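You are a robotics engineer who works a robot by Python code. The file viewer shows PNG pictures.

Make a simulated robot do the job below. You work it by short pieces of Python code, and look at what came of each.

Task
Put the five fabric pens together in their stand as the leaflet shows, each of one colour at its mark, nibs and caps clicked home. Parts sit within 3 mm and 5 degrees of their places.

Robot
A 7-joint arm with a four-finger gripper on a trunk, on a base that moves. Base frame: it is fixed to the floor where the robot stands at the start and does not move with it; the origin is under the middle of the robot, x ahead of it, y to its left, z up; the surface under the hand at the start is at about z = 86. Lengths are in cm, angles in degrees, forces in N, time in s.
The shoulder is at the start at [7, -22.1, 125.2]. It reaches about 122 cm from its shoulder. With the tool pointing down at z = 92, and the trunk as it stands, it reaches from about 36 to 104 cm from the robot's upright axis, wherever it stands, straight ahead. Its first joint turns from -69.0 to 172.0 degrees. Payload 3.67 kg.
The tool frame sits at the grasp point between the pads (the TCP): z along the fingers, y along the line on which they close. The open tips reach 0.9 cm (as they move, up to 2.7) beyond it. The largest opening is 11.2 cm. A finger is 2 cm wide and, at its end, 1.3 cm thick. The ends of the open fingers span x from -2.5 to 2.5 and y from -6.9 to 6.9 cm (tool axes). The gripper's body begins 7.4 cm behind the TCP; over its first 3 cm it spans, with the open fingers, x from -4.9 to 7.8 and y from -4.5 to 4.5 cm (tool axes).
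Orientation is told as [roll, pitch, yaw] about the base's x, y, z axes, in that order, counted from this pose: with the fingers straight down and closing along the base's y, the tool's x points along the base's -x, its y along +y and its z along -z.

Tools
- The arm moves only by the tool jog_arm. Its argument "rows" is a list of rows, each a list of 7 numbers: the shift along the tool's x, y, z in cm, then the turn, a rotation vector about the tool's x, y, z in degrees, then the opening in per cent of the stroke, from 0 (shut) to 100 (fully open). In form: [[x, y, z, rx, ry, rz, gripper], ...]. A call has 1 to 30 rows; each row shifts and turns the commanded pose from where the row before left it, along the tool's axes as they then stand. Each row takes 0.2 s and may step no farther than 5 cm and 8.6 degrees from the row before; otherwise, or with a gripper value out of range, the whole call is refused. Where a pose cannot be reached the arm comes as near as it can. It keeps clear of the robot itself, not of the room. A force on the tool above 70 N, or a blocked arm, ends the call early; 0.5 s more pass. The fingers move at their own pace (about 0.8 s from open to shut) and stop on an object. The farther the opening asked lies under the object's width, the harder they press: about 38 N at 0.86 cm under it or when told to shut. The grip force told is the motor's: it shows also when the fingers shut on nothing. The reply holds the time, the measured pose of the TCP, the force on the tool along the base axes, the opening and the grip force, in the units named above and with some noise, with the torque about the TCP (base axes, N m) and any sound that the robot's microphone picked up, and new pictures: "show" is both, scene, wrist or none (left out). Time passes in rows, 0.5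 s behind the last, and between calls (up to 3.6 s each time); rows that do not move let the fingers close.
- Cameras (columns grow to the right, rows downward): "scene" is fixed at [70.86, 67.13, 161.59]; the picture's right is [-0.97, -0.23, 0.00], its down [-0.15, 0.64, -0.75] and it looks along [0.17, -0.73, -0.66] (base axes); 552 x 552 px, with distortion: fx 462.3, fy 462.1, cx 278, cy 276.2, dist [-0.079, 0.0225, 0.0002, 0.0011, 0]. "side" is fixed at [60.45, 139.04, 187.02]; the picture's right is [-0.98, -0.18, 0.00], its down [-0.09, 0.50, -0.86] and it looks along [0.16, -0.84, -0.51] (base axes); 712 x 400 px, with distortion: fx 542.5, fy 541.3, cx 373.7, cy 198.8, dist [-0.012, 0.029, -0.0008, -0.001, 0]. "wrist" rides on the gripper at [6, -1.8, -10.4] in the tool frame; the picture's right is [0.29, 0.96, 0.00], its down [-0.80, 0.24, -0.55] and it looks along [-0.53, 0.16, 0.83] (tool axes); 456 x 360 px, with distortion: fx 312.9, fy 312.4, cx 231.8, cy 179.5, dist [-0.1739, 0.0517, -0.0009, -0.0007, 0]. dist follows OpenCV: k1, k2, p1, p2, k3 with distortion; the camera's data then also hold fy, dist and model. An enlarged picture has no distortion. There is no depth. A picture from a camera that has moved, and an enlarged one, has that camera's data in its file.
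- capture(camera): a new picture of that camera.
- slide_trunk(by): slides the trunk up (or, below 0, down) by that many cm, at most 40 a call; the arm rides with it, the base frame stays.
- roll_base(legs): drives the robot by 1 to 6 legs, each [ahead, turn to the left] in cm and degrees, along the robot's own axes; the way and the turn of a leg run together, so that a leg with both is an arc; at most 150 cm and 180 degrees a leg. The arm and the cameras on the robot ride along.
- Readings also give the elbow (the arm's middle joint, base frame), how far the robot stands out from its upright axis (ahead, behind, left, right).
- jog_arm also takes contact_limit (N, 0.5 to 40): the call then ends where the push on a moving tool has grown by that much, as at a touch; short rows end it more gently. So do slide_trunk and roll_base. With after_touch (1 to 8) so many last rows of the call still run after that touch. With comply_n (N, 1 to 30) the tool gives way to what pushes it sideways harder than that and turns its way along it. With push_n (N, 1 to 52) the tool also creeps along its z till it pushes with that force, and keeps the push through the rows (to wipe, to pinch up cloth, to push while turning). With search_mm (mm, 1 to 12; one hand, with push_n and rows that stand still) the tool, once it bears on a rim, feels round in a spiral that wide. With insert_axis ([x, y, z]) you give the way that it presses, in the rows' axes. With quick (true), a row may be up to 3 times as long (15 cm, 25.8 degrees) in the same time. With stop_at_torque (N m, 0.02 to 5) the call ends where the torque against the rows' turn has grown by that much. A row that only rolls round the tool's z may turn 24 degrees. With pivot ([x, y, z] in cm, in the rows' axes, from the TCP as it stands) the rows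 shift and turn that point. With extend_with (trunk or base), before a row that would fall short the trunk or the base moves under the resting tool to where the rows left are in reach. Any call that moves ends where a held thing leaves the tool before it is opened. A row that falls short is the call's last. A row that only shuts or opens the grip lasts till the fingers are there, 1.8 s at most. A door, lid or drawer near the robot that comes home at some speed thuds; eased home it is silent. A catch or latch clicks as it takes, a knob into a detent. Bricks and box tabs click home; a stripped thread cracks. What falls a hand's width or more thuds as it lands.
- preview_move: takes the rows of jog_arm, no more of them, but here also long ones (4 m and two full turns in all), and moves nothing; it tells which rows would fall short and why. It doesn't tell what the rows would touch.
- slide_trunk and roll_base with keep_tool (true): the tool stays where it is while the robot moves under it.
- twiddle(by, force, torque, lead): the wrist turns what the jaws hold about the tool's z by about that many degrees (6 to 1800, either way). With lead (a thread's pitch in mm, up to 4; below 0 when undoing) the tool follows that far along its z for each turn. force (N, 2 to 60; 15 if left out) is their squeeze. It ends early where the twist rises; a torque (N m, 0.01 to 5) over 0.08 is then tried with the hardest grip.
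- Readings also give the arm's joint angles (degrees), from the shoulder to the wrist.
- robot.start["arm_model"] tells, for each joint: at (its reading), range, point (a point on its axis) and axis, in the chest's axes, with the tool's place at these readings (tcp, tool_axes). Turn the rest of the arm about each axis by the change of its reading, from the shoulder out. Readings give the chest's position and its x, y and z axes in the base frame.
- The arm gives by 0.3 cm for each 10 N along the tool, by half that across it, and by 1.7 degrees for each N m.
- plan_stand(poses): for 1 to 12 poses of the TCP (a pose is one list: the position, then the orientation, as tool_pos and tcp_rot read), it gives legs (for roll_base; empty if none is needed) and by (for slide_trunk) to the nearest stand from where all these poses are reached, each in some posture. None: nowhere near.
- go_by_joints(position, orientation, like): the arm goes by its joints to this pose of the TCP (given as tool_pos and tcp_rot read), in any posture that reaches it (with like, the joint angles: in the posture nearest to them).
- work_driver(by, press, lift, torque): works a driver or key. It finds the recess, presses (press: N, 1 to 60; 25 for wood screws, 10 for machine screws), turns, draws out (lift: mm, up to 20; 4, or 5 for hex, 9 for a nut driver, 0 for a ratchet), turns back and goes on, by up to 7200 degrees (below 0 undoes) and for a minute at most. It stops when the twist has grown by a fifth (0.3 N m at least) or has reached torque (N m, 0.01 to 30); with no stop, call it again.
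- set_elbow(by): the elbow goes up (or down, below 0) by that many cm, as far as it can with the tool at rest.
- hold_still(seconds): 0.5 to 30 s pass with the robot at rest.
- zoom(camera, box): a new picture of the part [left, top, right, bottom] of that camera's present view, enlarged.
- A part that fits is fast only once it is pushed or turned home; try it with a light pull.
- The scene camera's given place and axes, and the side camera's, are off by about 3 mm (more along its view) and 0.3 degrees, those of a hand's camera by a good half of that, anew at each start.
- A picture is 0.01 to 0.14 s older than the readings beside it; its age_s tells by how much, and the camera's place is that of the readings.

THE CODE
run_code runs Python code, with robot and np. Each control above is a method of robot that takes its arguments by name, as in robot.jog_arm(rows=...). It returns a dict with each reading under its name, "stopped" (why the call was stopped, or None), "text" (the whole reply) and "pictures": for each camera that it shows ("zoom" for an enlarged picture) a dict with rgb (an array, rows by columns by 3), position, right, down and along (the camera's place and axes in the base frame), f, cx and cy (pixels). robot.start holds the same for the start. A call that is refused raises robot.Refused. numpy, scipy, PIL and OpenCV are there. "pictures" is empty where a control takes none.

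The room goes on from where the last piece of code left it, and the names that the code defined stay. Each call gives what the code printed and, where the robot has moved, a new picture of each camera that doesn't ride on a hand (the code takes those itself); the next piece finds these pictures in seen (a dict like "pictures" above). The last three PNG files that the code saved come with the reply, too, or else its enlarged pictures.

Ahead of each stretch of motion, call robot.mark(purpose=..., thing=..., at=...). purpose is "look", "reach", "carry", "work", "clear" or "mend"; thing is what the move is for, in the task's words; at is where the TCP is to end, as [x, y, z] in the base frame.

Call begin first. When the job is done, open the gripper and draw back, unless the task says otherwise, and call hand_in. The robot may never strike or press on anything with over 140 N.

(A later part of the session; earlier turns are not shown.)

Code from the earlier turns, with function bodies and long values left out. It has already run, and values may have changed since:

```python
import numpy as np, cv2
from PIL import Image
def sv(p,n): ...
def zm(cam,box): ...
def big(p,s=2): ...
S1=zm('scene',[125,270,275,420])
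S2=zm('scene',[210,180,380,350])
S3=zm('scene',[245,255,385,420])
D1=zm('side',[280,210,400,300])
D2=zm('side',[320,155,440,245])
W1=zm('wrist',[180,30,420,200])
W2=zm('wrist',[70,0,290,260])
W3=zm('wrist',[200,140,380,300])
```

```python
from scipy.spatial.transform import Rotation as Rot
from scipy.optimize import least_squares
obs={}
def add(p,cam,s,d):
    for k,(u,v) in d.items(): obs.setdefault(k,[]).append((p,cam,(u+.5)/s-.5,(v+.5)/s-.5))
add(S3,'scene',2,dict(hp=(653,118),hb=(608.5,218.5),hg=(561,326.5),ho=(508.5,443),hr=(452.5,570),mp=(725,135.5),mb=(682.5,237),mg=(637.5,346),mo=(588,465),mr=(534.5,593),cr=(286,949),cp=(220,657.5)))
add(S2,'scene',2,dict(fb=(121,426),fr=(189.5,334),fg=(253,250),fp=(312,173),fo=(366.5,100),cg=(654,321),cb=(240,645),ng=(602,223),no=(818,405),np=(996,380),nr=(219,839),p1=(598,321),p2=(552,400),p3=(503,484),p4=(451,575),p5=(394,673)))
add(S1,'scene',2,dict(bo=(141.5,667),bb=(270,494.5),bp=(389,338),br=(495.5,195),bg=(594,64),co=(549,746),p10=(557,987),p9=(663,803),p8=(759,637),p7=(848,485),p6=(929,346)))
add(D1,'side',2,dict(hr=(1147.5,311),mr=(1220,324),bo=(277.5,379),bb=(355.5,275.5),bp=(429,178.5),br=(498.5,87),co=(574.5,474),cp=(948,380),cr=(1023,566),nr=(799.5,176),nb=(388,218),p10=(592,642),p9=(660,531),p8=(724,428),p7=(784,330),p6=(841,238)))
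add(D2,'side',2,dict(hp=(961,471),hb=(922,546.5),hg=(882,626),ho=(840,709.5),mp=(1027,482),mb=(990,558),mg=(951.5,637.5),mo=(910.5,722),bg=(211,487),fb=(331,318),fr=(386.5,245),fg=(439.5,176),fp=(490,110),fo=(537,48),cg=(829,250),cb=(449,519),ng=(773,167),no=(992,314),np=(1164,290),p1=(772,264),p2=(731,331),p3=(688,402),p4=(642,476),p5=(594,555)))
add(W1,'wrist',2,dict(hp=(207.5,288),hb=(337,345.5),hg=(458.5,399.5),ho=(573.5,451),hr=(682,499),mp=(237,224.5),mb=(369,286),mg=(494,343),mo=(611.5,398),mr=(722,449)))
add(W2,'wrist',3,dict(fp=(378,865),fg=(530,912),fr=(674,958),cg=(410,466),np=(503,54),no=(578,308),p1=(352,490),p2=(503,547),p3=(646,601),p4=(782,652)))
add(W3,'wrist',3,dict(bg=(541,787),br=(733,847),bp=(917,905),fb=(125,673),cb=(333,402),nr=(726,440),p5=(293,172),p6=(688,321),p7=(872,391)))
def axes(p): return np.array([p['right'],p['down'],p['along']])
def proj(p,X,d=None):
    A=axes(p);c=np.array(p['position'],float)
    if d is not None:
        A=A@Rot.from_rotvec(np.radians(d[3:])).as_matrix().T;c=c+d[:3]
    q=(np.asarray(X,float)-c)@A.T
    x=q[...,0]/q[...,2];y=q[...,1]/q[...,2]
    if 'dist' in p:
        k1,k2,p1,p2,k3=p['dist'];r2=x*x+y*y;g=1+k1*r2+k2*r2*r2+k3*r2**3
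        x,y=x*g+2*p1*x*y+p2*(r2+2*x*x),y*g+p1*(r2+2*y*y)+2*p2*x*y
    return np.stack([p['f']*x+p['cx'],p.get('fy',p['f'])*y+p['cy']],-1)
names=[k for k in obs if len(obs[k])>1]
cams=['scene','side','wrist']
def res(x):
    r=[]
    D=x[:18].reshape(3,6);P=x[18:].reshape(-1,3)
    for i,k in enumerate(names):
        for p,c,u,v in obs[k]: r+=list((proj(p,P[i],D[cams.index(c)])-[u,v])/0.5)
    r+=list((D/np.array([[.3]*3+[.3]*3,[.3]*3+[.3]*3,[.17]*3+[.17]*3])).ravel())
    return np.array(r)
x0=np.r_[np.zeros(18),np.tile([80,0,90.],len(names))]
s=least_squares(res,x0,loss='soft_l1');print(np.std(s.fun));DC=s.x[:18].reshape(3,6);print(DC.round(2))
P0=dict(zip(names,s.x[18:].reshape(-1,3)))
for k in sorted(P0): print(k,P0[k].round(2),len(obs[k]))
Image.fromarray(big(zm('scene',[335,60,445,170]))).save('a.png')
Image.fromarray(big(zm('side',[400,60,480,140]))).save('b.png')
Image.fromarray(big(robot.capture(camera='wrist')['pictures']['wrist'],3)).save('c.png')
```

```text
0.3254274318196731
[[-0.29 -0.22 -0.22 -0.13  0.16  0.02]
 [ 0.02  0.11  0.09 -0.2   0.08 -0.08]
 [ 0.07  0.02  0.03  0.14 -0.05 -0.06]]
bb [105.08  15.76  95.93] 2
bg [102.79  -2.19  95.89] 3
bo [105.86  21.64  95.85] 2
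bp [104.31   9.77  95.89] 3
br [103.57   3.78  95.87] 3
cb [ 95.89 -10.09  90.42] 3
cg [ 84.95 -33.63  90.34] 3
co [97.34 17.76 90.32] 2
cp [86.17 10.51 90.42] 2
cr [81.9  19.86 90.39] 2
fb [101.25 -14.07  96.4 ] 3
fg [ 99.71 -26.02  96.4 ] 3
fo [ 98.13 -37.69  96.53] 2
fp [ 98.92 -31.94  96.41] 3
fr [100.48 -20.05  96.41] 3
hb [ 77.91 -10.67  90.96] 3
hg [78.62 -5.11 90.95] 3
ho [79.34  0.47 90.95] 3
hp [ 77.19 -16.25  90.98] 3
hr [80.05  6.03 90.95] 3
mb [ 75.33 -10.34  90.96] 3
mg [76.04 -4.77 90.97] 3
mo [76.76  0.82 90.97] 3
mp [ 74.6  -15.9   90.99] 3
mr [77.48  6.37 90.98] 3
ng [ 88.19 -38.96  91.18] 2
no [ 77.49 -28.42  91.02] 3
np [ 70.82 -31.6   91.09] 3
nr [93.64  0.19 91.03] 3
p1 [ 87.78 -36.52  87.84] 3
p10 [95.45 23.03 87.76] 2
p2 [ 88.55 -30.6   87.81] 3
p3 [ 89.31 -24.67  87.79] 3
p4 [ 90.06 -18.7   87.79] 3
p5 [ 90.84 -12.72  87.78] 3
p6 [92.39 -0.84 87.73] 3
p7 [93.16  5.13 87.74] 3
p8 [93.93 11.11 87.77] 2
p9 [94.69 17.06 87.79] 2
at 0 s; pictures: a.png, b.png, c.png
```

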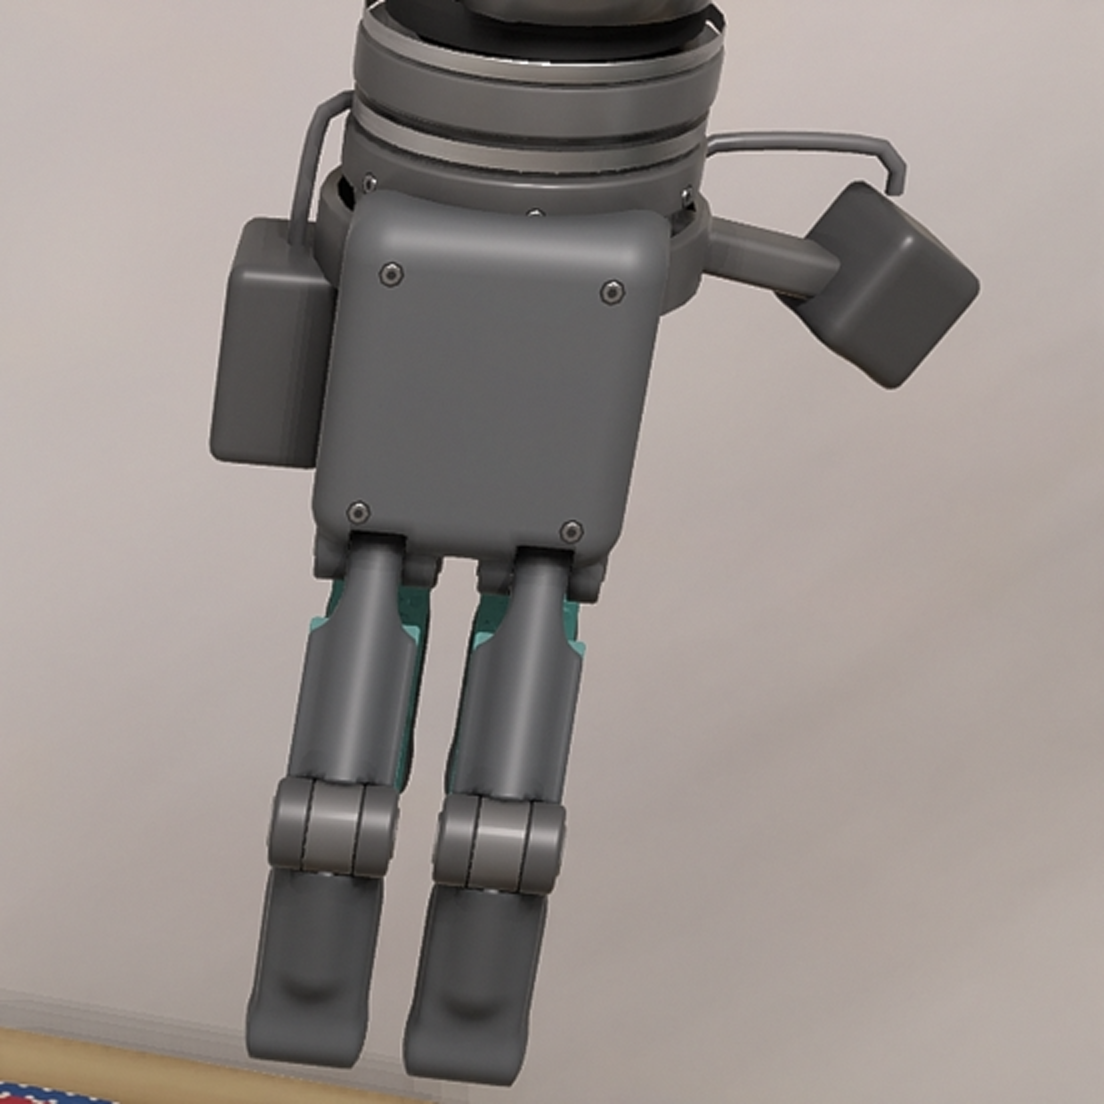

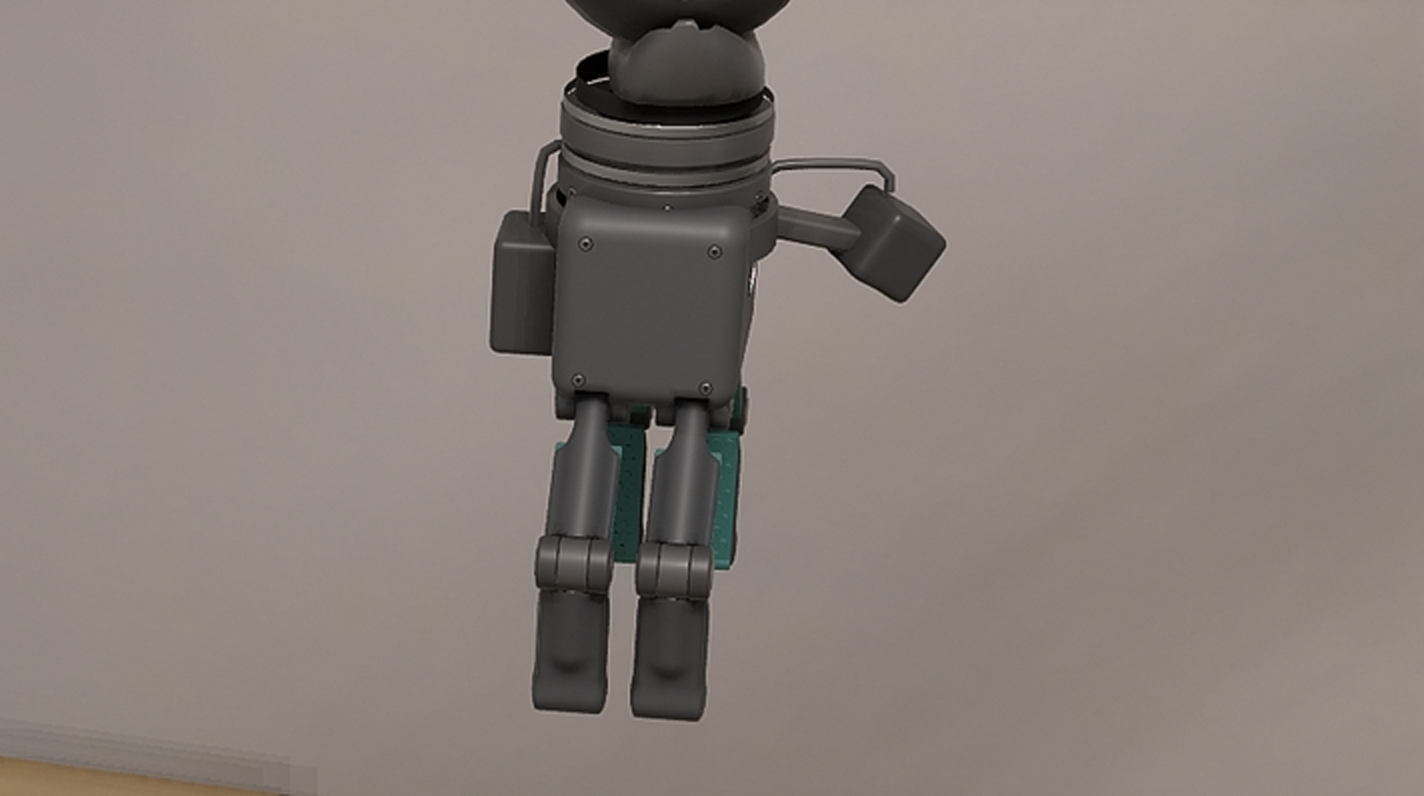

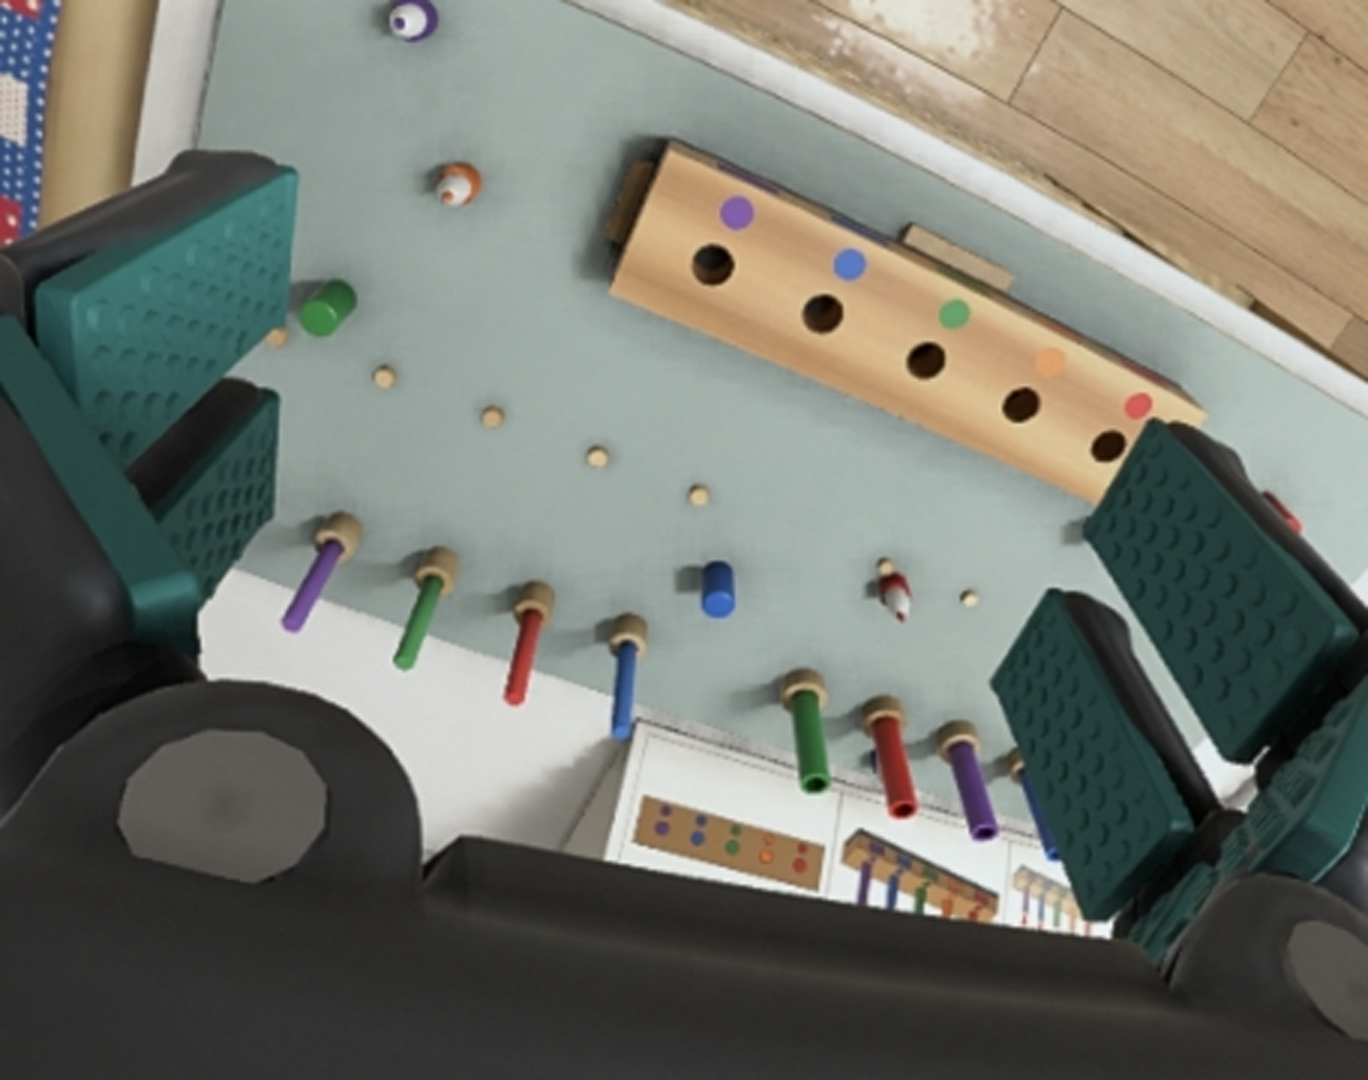

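```python
for i in range(4):
    r=robot.capture(camera='wrist'); p=r['pictures']['wrist']
    print({k:v for k,v in r.items() if k not in('pictures','text')},p['position'],p['along'])
for i in range(4):
    r=robot.hold_still(seconds=0.5); print(r['tool_pos'],r['tcp_rot'],r['contact_force'],r['robot x, y, heading'],r['chest position'],r['joint angles'])
def ray(p,u,v,d=None):
    A=axes(p);c=np.array(p['position'],float)
    if d is not None:
        A=A@Rot.from_rotvec(np.radians(d[3:])).as_matrix().T;c=c+d[:3]
    if 'dist' in p:
        K=np.array([[p['f'],0,p['cx']],[0,p['fy'],p['cy']],[0,0,1]])
        x,y=cv2.undistortPointsIter(np.array([[[u,v]]],float),K,np.array(p['dist']),None,None,(3,50,1e-9))[0,0]
    else: x,y=(u-p['cx'])/p['f'],(v-p['cy'])/p['f']
    return c,np.array([x,y,1])@A
def hit(p,u,v,val,ax=2,d=None,s=1):
    c,w=ray(p,(u+.5)/s-.5,(v+.5)/s-.5,d);return c+w*(val-c[ax])/w[ax]
T=np.array(r['tool_pos'])
for u,v,sg in [(1155,422,1),(1088,533,1),(1058,591,1),(992,687,1),(297,170,-1),(288,322,-1),(279,393,-1),(275,512,-1),(1345,640,1),(1240,760,1),(1190,825,1),(1095,915,1)]:
    print((hit(p,u,v,T[1]+sg*5.6,1,s=3)-T).round(2))
print('blue nib',hit(D1,388,218,91.05,d=DC[1],s=2))
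print(robot.plan_stand(poses=[[105.9,21.6,96,0,0,-7.3],[105.9,21.6,108,0,0,-7.3],[108,6,90,0,0,-7.3],[70.8,-31.6,90,0,0,-7.3],[98,-37.7,110,0,0,-7.3],[80,6,112,0,0,-7.3]])['text'])
```

```text
{'stopped': None, 'taken': ''} [ 65.09 -20.78 132.31] [ 0.5302  0.1603 -0.8325]
{'stopped': None, 'taken': ''} [ 65.09 -20.78 132.31] [ 0.5302  0.1603 -0.8325]
{'stopped': None, 'taken': ''} [ 65.09 -20.78 132.31] [ 0.5302  0.1603 -0.8325]
{'stopped': None, 'taken': ''} [ 65.09 -20.78 132.31] [ 0.5302  0.1603 -0.8325]
[70.96, -18.84, 121.89] [0.0, 0.0, 0.1] [-0.6, -0.2, -0.6] [0.08, 0.18, -0.1] [-0.08, 0.04, 125.22] [156.0, 1.6, 5.1, 105.0, -4.5, -51.3, 6.8]
[70.96, -18.84, 121.89] [0.0, 0.0, 0.1] [0.2, -0.1, -0.4] [0.08, 0.18, -0.1] [-0.08, 0.04, 125.22] [156.0, 1.6, 5.1, 105.0, -4.5, -51.3, 6.8]
[70.96, -18.84, 121.89] [0.0, 0.0, 0.1] [0.0, -0.5, 0.0] [0.08, 0.18, -0.1] [-0.08, 0.04, 125.22] [156.0, 1.6, 5.1, 105.0, -4.5, -51.3, 6.8]
[70.96, -18.84, 121.89] [0.0, 0.0, 0.1] [0.0, 0.1, 1.1] [0.08, 0.18, -0.1] [-0.08, 0.04, 125.22] [156.0, 1.6, 5.1, 105.0, -4.5, -51.3, 6.8]
[-2.48  5.6  -0.6 ]
[-0.58  5.6  -0.62]
[ 0.41  5.6  -0.5 ]
[ 2.53  5.6  -0.62]
[-2.65 -5.6  -0.06]
[-0.71 -5.6  -0.24]
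[ 0.22 -5.6  -0.1 ]
[ 2.15 -5.6  -0.23]
[-2.51  5.6   4.08]
[-0.77  5.6   4.04]
[0.22 5.6  4.11]
[2.15 5.6  3.97]
blue nib [107.38279194   5.56165231  91.05      ]
legs: [[0.0, 14.0], [30.92, 0.0], [0.0, -14.0]]
by: 0.0
at 2 s; pictures: scene, side
```

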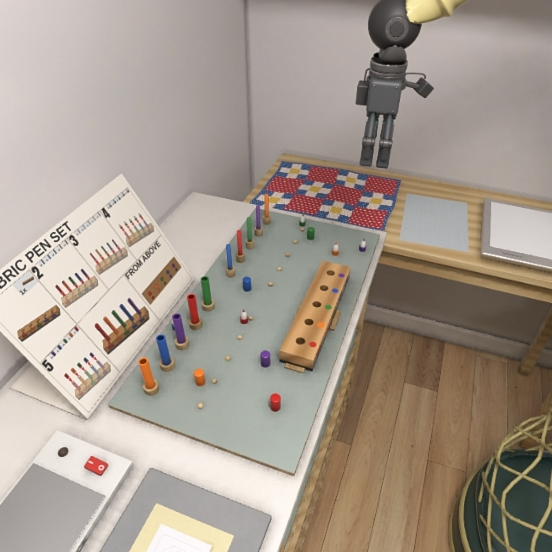

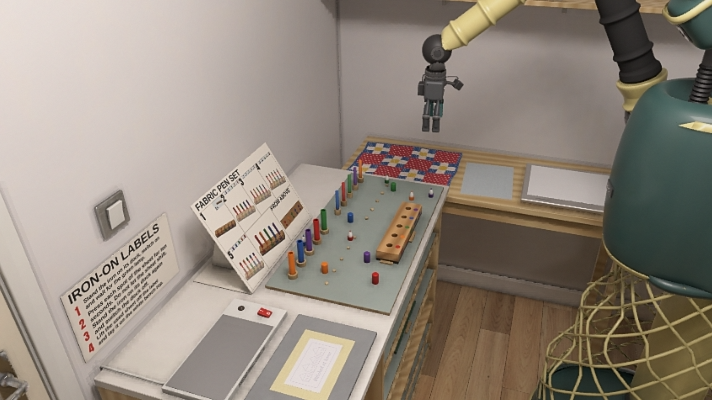

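```python
R0=np.diag([-1.,1,-1])
def RM(rpy): return Rot.from_euler('xyz',rpy,degrees=True).as_matrix()@R0
def rows_between(p,R,poses,g=100):
    rows=[]
    for q,Q in poses:
        rows.append(list(R.T@(np.array(q)-p))+list(Rot.from_matrix(R.T@Q).as_rotvec(degrees=True))+[g]);p=np.array(q,float);R=Q
    return rows
tg=[[103.6,3.8,97],[80,6,108],[80,6,97],[105.9,21.6,108],[105.9,21.6,96],[98,-37.7,98],[98,-37.7,112],[77,-16,116],[107.4,5.6,90],[70.8,-31.6,90],[70.8,-31.6,104],[82,20,91],[80,6,106]]
for bx,by,th in [(18,0,0),(24,0,0),(30,0,0),(24.5,3.2,15),(19.8,2.6,15)]:
    Rz=Rot.from_euler('z',-th,degrees=True).as_matrix()
    ps=[(Rz@(np.array(t)-[bx,by,0]),RM([0,0,-7.3-th])) for t in tg]
    rows=rows_between(T,RM([0,0,0.1]),ps)
    try:
        o=robot.preview_move(rows=[[float(a) for a in r] for r in rows]);print(bx,by,th,o['text'])
    except Exception as e: print(e)
# furniture edges
sc=robot.start['pictures']['scene']
print('bench edge',[hit(sc,u,v,86.4,d=DC[0]).round(1) for u,v in [(386,233),(340,360),(297,490)]])
print('mat corners',[hit(sc,u,v,87.3,d=DC[0]).round(1) for u,v in [(379,234),(293,473),(110,406),(256,208)]])
print('leaflet foot',[hit(sc,u,v,86.5,d=DC[0]).round(1) for u,v in [(86,418),(196,284)]])
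sd=robot.start['pictures']['side']
def tri(*o):
    A=np.zeros((3,3));b=np.zeros(3)
    for c,w in o:
        w=w/np.linalg.norm(w);M=np.eye(3)-np.outer(w,w);A+=M;b+=M@c
    return np.linalg.solve(A,b)
print('leaflet top',tri(ray(sc,122,174,DC[0]),ray(sd,265,142,DC[1])))
```

```text
row 13 goes too far
row 13 goes too far
row 13 goes too far
24.5 3.2 15 would fall short: row 11, 12 (row 11: joint 4 at its end (1 is at the shoulder); short by 9.4 cm and 0.0 degrees; another posture of the arm reaches the last pose; with extend_with the robot looks for a place from which the rows are in reach)
19.8 2.6 15 every row is in reach
bench edge [array([ 65. , -42.2,  86.4]), array([71.7,  5.3, 86.4]), array([74.9, 33.8, 86.4])]
mat corners [array([ 66.9, -40. ,  87.3]), array([76.1, 31.6, 87.3]), array([111.9,  27. ,  87.3]), array([103.2, -44.7,  87.3])]
leaflet foot [array([115.5,  30.1,  86.5]), array([108.8,  -9.7,  86.5])]
leaflet top [124.64177997 -13.54982761 112.55050714]
at 2 s; pictures: scene, side
```

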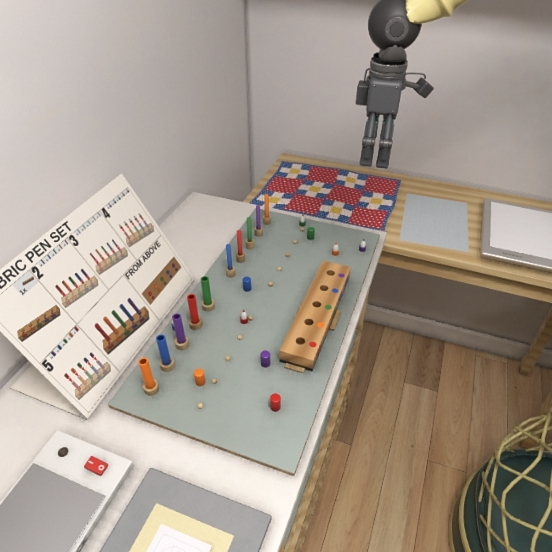

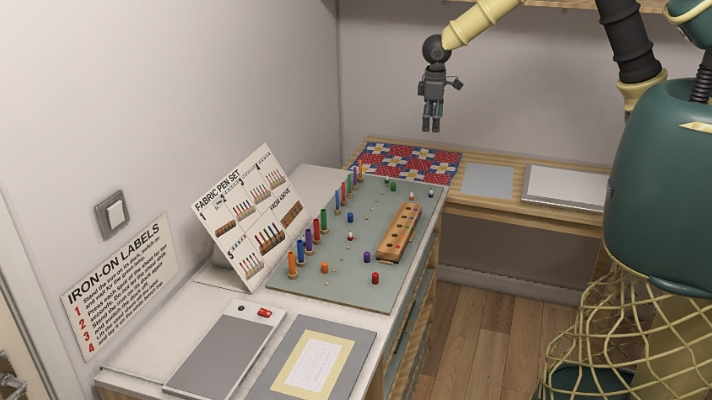

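```python
tg=[[103.6,3.8,104],[80,6,106],[105.9,21.6,106],[105.9,21.6,96],[98,-37.7,108],[77,-16,112],[108,5.6,90],[70.8,-31.6,90],[70.8,-31.6,96],[77,-16,104]]
for bx,by,th in [(14,0,0),(18,0,0),(22,0,0),(17.9,1.6,10),(15.8,2.1,15)]:
    Rz=Rot.from_euler('z',-th,degrees=True).as_matrix()
    ps=[(Rz@(np.array(t)-[bx,by,0]),RM([0,0,-7.3-th])) for t in tg]
    rows=rows_between(T,RM([0,0,0.1]),ps)
    try:
        o=robot.preview_move(rows=[[float(a) for a in r] for r in rows]);print(bx,by,th,o['text'],[k for k in o])
    except Exception as e: print(e)
def circ(c,r,n=48):
    a=np.linspace(0,2*np.pi,n);return np.array(c)+r*np.stack([np.cos(a),np.sin(a),0*a],1)
def draw(p,cs,d=None,s=2,col=(0,255,255)):
    im=big(p,s).copy()
    for c in cs:
        q=(proj(p,c,d)+.5)*s-.5
        cv2.polylines(im,[np.round(q*16).astype(np.int32)],False,col,1,cv2.LINE_AA,4)
    return im
Z1=zm('scene',[130,345,222,437]);Z2=zm('scene',[210,245,302,337])
def at(k,z): return [P0[k][0],P0[k][1],z]
cs=[circ(at('bo',95.87),.89),circ(at('bo',95.87),.62),circ(at('bo',87.3),1.45),circ(at('bo',88.8),1.45),circ(at('co',90.36),.96),circ(at('co',87.3),.96),circ(at('p10',87.3),.5),circ(at('p10',87.78),.5),
circ(at('nr',87.3),.89),circ(at('nr',88.6),.89),circ(at('nr',88.6),.68),circ(at('fb',96.4),.53),circ(at('fb',87.3),1.05),circ(at('fb',89.3),1.05),circ(at('cb',87.3),.96),circ(at('cb',90.4),.96)]
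Image.fromarray(draw(Z1,cs,DC[0])).save('a.png');Image.fromarray(draw(Z2,cs,DC[0])).save('b.png')
```

```text
14 0 0 every row is in reach ['stopped', 'text', 'every row is in reach', 'pictures']
18 0 0 every row is in reach ['stopped', 'text', 'every row is in reach', 'pictures']
22 0 0 every row is in reach ['stopped', 'text', 'every row is in reach', 'pictures']
17.9 1.6 10 every row is in reach ['stopped', 'text', 'every row is in reach', 'pictures']
15.8 2.1 15 every row is in reach ['stopped', 'text', 'every row is in reach', 'pictures']
at 2 s; pictures: scene, side, a.png, b.png
```

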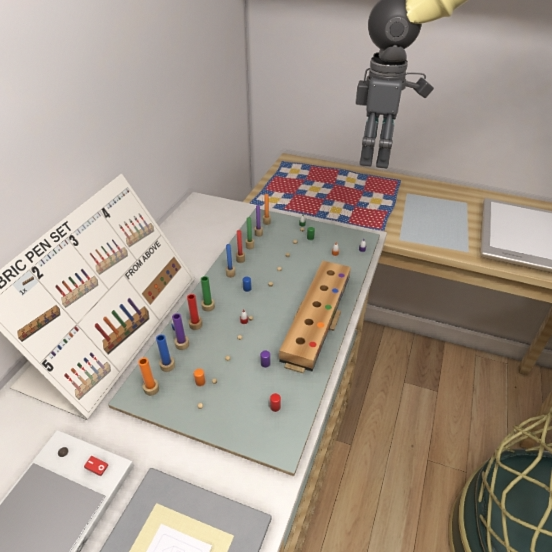

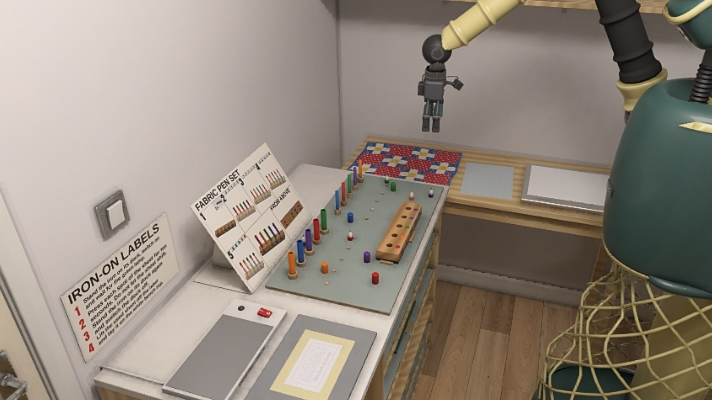

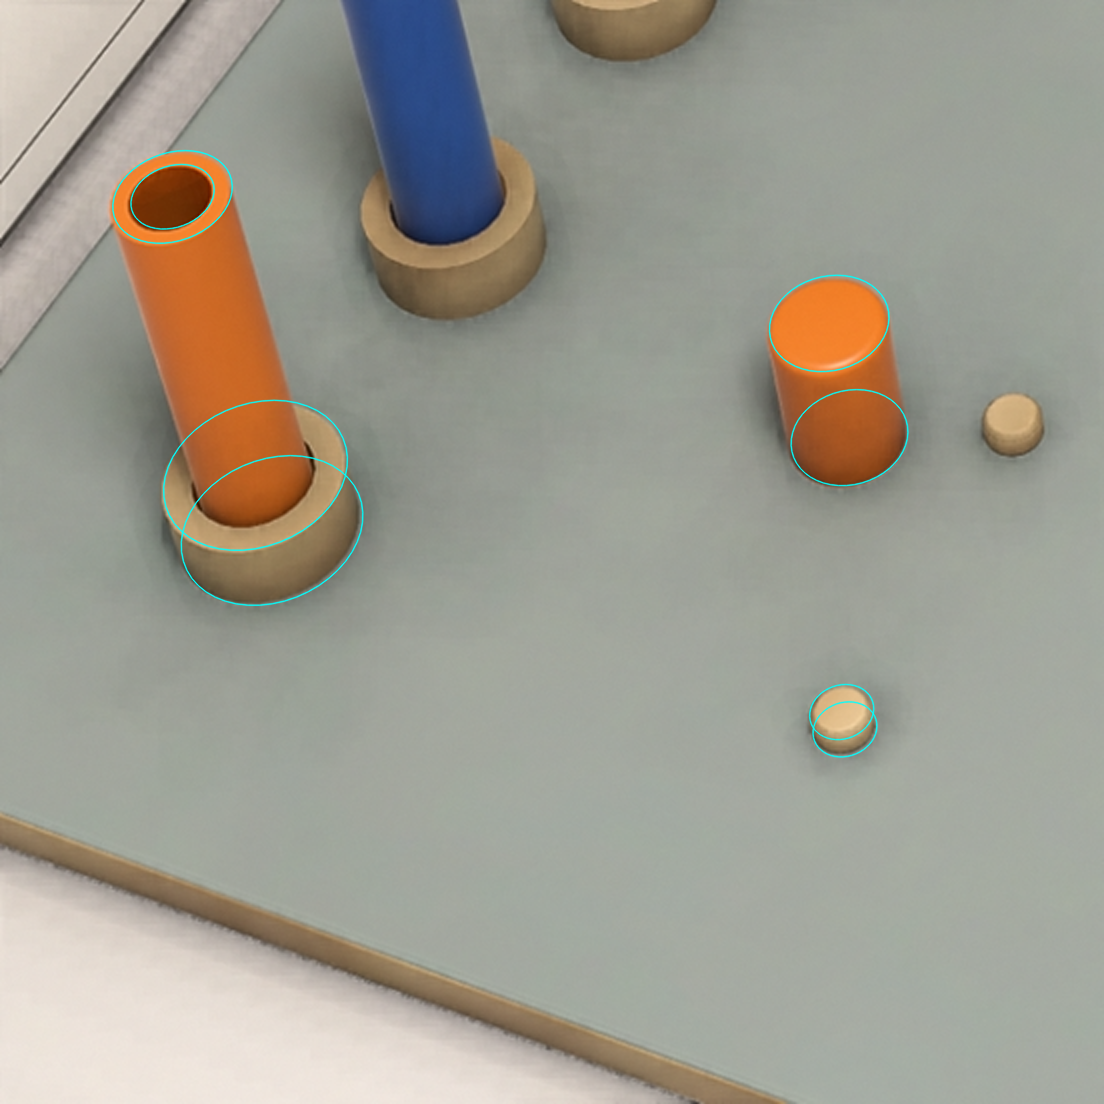

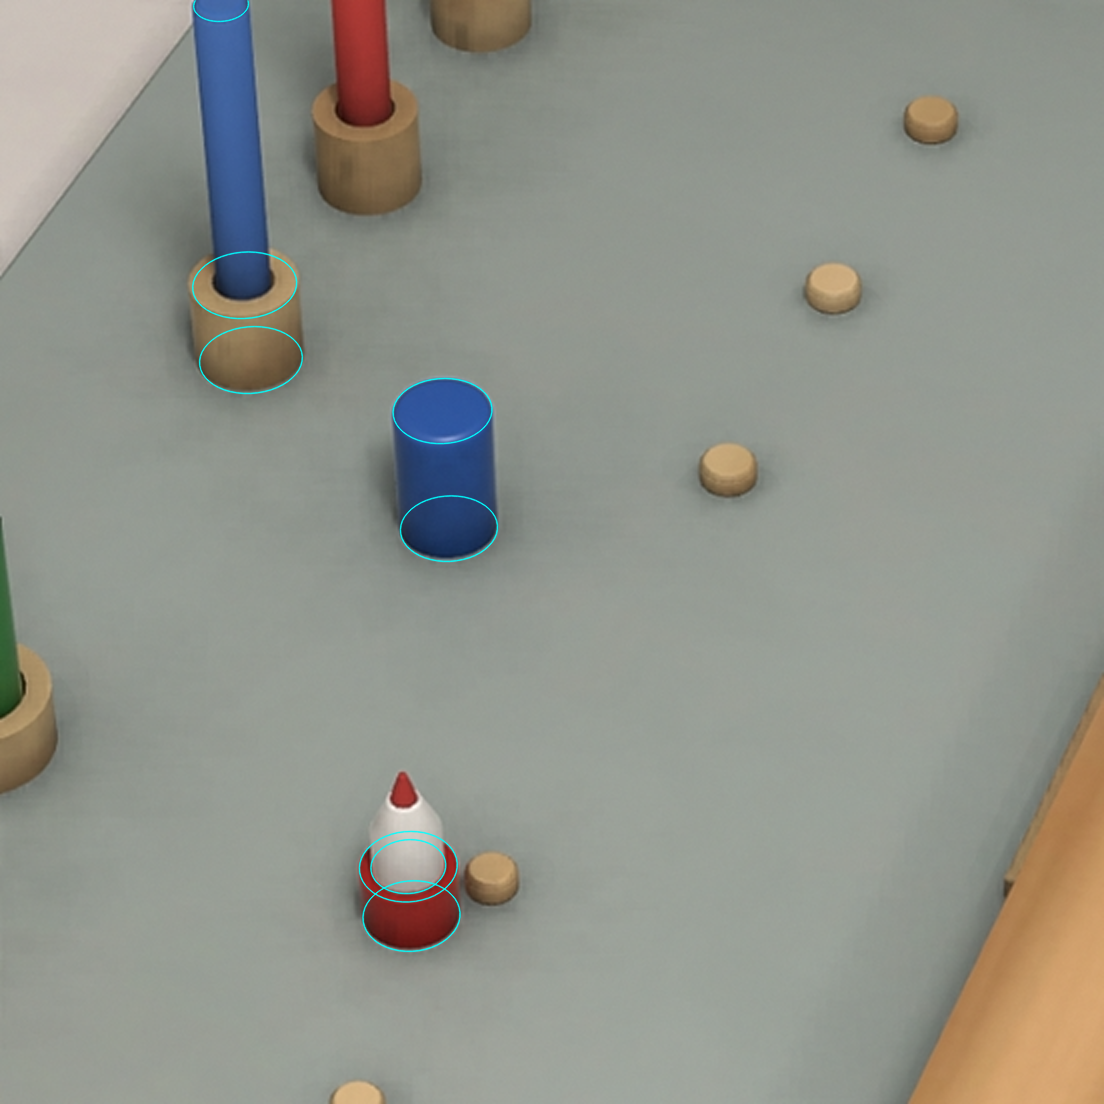

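```python
YAW=-7.3
ST={'last':robot.hold_still.__name__ and None}
LOG=[]
def note_r(r,show=True):
    ST['last']=r;LOG.append({k:v for k,v in r.items() if k!='pictures'})
    if show: print('t',r['clock'],'pos',r['tool_pos'],'rot',r['tcp_rot'],'F',r['contact_force'],'M',r['moment'],'w',r['grip_width'],'gf',r['grasp_force'],'stop',r['stopped'],[(k,r[k]) for k in r if k not in robot.start and k not in('pictures',)])
    return r
def cur(): r=ST['last'];return np.array(r['tool_pos'],float),RM(r['tcp_rot'])
def smooth_path(pts,rad=3.0):
    pts=[np.array(p,float) for p in pts];out=[pts[0]]
    for i in range(1,len(pts)-1):
        a,b,c=pts[i-1],pts[i],pts[i+1];la,lc=np.linalg.norm(b-a),np.linalg.norm(c-b)
        if la<1e-6 or lc<1e-6: continue
        rr=rad[i-1] if hasattr(rad,'__len__') else rad
        r1=min(rr,la*(.95 if i==1 else .5));r2=min(rr,lc*(.95 if i==len(pts)-2 else .5))
        s,e=b+(a-b)/la*r1,b+(c-b)/lc*r2
        for t in np.linspace(0,1,15): out.append((1-t)**2*s+2*t*(1-t)*b+t*t*e)
    out.append(pts[-1]);return np.array(out)
def plan(pts,rpy=None,g=None,g0=None,step=3.5,rad=3.0,gwin=(0,1),rwin=(0,1),start=None,nmin=1):
    p,R=cur() if start is None else start
    Q=RM(rpy if rpy is not None else [0,0,YAW])
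    path=smooth_path([p]+list(pts),rad);L=np.r_[0,np.cumsum(np.linalg.norm(np.diff(path,axis=0),axis=1))]
    rv=Rot.from_matrix(R.T@Q).as_rotvec(degrees=True)
    n=max(nmin,int(np.ceil(L[-1]/step*1.35)),int(np.ceil(np.linalg.norm(rv)/8*1.4/(rwin[1]-rwin[0]))))
    t=np.linspace(0,1,n+1)[1:];s=0.3*t+0.7*(3*t*t-2*t**3)
    poses=[];gs=[]
    for si in s:
        q=np.array([np.interp(si*L[-1],L,path[:,k]) for k in range(3)])
        f=np.clip((si-rwin[0])/(rwin[1]-rwin[0]),0,1)
        poses.append((q,R@Rot.from_rotvec(rv*f,degrees=True).as_matrix()))
        f=np.clip((si-gwin[0])/(gwin[1]-gwin[0]),0,1)
        gs.append(g if g0 is None else g0+(g-g0)*f)
    rows=rows_between(p,R,poses)
    for r_,gg in zip(rows,gs): r_[6]=gg
    return [[float(a) for a in r_] for r_ in rows]
def jog(rows,**k):
    ST['g']=rows[-1][6]
    return note_r(robot.jog_arm(rows=rows,**k))
robot.mark(purpose='reach',thing='green barrel',at=[102.8,-2.2,101.5])
r=note_r(robot.roll_base(legs=[[18,0]]));print(r['text'])
rows=plan([[102.8,-2.2,108],[102.8,-2.2,101.5]],g=40,g0=100,rad=5)
r=jog(rows);print(r['text'])
w=robot.capture(camera='wrist')['pictures']['wrist'];print(w['position'],w['along'],w['right'])
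Image.fromarray(big(w,3)).save('a.png')
G1=zm('scene',[150,215,260,325]);Image.fromarray(big(G1)).save('b.png')
```

```text
t 3.9 pos [88.98, -18.75, 121.83] rot [0.0, 0.1, 0.1] F [0.1, 0.0, 0.1] M [0.01, 0.05, 0.0] w 11.2 gf 0.2 stop None []
clock: 3.9
tool_pos: [88.98, -18.75, 121.83]
tcp_rot: [0.0, 0.1, 0.1]
contact_force: [0.1, 0.0, 0.1]
moment: [0.01, 0.05, 0.0]
grip_width: 11.2
grasp_force: 0.2
joint angles: [156.0, 1.6, 5.1, 105.0, -4.5, -51.3, 6.8]
elbow: [49.25, -23.37, 171.03]
trunk travel left (down, up): [-70.0, 14.0]
robot x, y, heading: [17.92, -0.36, 0.2]
stands out: [76.9, 28.0, 30.0, 30.0]
chest position: [18.14, -0.02, 125.24]
chest axes: [[1.0, 0.0001, -0.0011], [-0.0001, 1.0, 0.0004], [0.0011, -0.0004, 1.0]]
t 7.5 pos [102.73, -2.23, 101.48] rot [-0.2, 0.0, -7.2] F [-0.1, 0.6, 0.2] M [0.02, 0.01, 0.01] w 4.51 gf 0.1 stop None [("joints allow a turn about the tool's z of", [40.0, -230.0])]
clock: 7.5
tool_pos: [102.73, -2.23, 101.48]
tcp_rot: [-0.2, 0.0, -7.2]
contact_force: [-0.1, 0.6, 0.2]
moment: [0.02, 0.01, 0.01]
grip_width: 4.51
grasp_force: 0.1
joint angles: [129.1, -12.3, 7.8, 82.0, 2.0, -46.2, 20.2]
elbow: [66.45, -10.57, 154.16]
joints allow a turn about the tool's z of: [40.0, -230.0]
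trunk travel left (down, up): [-70.0, 14.0]
robot x, y, heading: [17.99, -0.12, 0.1]
stands out: [91.1, 28.0, 30.0, 30.1]
chest position: [18.03, -0.02, 125.21]
chest axes: [[1.0, 0.0, -0.0002], [0.0, 1.0, 0.0002], [0.0002, -0.0002, 1.0]]
[ 96.65  -3.31 111.81] [ 0.5446  0.0893 -0.834 ] [-0.165   0.9863 -0.0022]
at 8 s; pictures: scene, side, a.png, b.png
```

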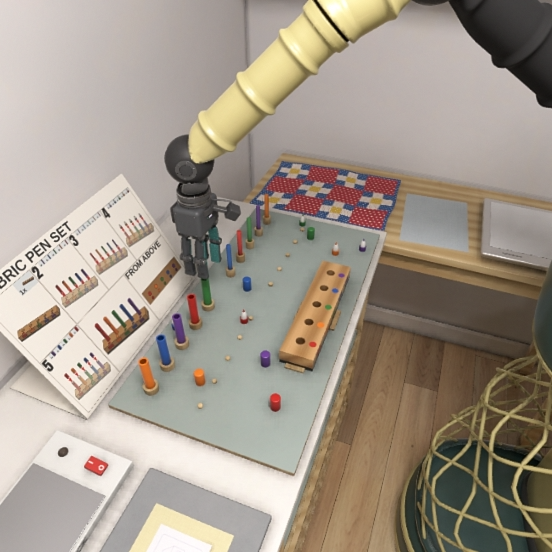

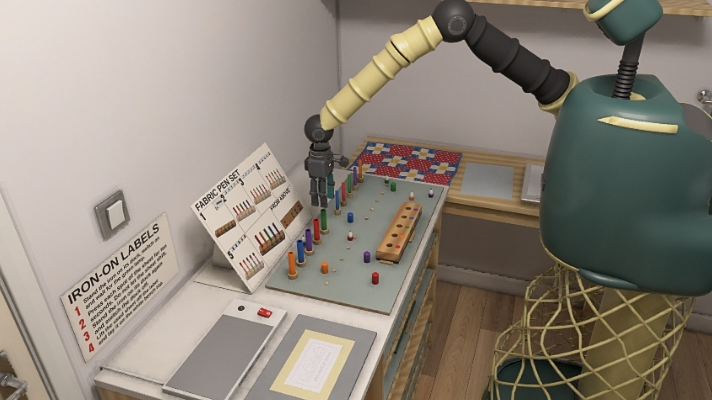

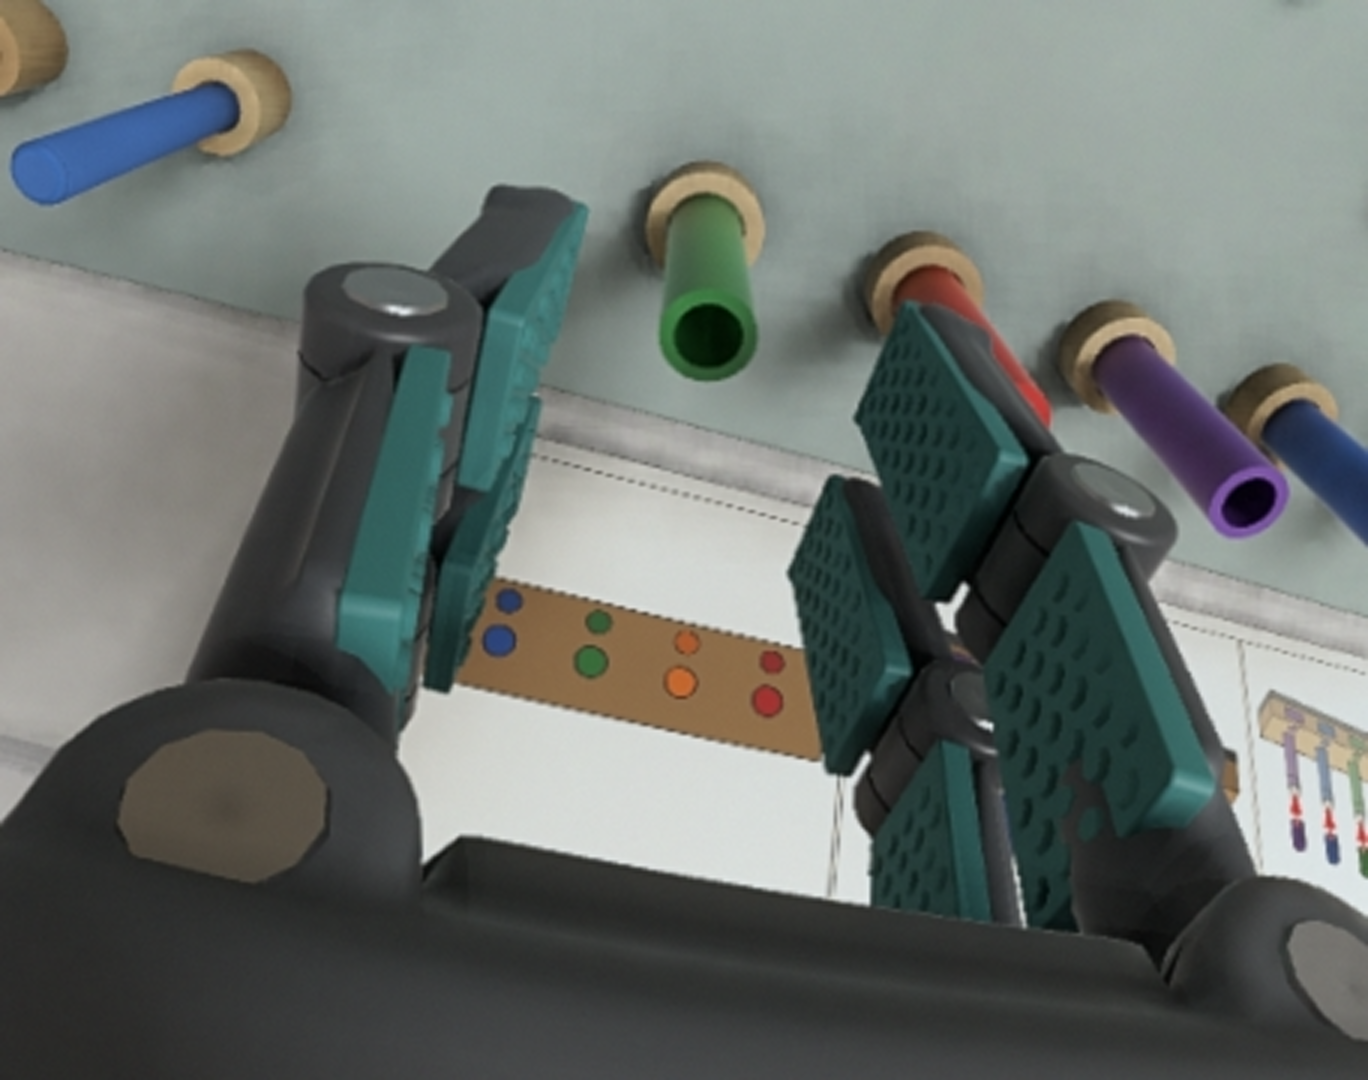

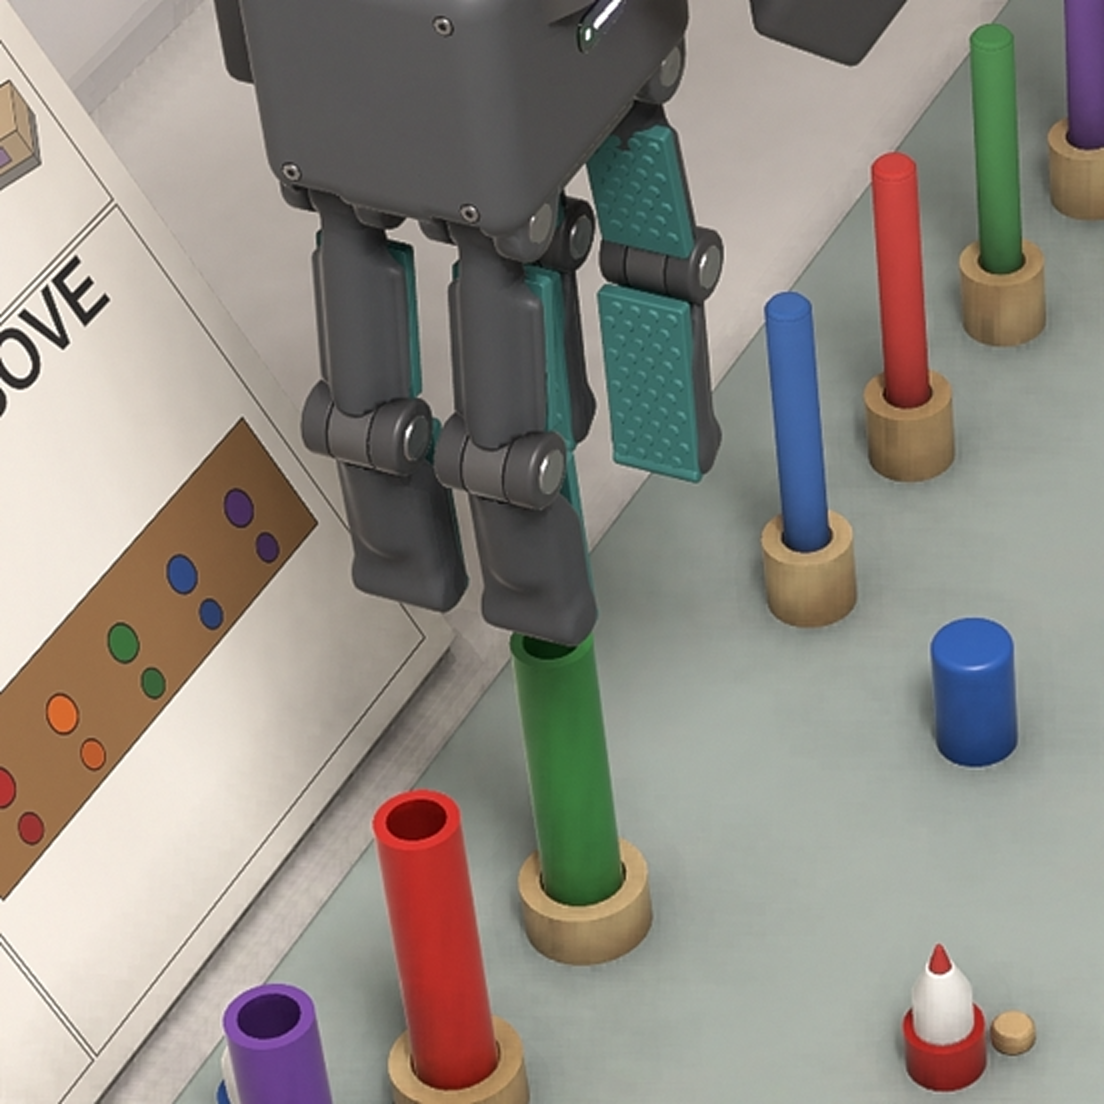

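```python
def toolcam(p,r=None):
    r=r or ST['last'];R=RM(r['tcp_rot']);t=np.array(r['tool_pos'])
    return R.T@(p['position']-t),axes(p)@R
print(toolcam(robot.start['pictures']['wrist'],robot.start));print(toolcam(w))
print('bg',hit(w,708,335,95.88,s=3),'bp',hit(w,1249,500,95.88,s=3),'fb',hit(w,41,173,96.4,s=3))
WZ=zm('wrist',[150,45,340,200])
t,R=cur()
def T2B(q,t=None,R=None):
    if t is None: t,R=cur()
    return np.array(q,float)@R.T+t
def padlines(wd,tip=2.6,a=.5,b=2.5):
    return [T2B([[sx*a,sy*wd/2,tip-2],[sx*a,sy*wd/2,tip],[sx*b,sy*wd/2,tip],[sx*b,sy*wd/2,tip-2]]) for sx in(1,-1) for sy in (1,-1)]
cs=padlines(4.51)+[circ(at('bg',95.88),.89),circ(at('bg',95.88),.6),circ(at('bg',88.85),1.45)]
Image.fromarray(draw(WZ,cs,s=3)).save('a.png')
Image.fromarray(draw(G1,cs,DC[0])).save('b.png')
```

```text
(array([  5.873377  ,  -1.92975197, -10.42      ]), array([[ 2.86928409e-01,  9.58002243e-01, -6.00000000e-04],
       [-7.97717490e-01,  2.38508084e-01, -5.54000000e-01],
       [-5.30478969e-01,  1.59374383e-01,  8.32500000e-01]]))
(array([  5.89669749,  -1.8695572 , -10.32353692]), array([[ 0.28731509,  0.95784459, -0.00114351],
       [-0.79841967,  0.23883908, -0.55273707],
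       [-0.52911341,  0.15976257,  0.8334474 ]]))
bg [102.68109097  -2.12455009  95.88      ] bp [104.14176004   9.69587485  95.88      ] fb [101.1739059 -13.9251099  96.4      ]
at 8 s; pictures: a.png, b.png
```

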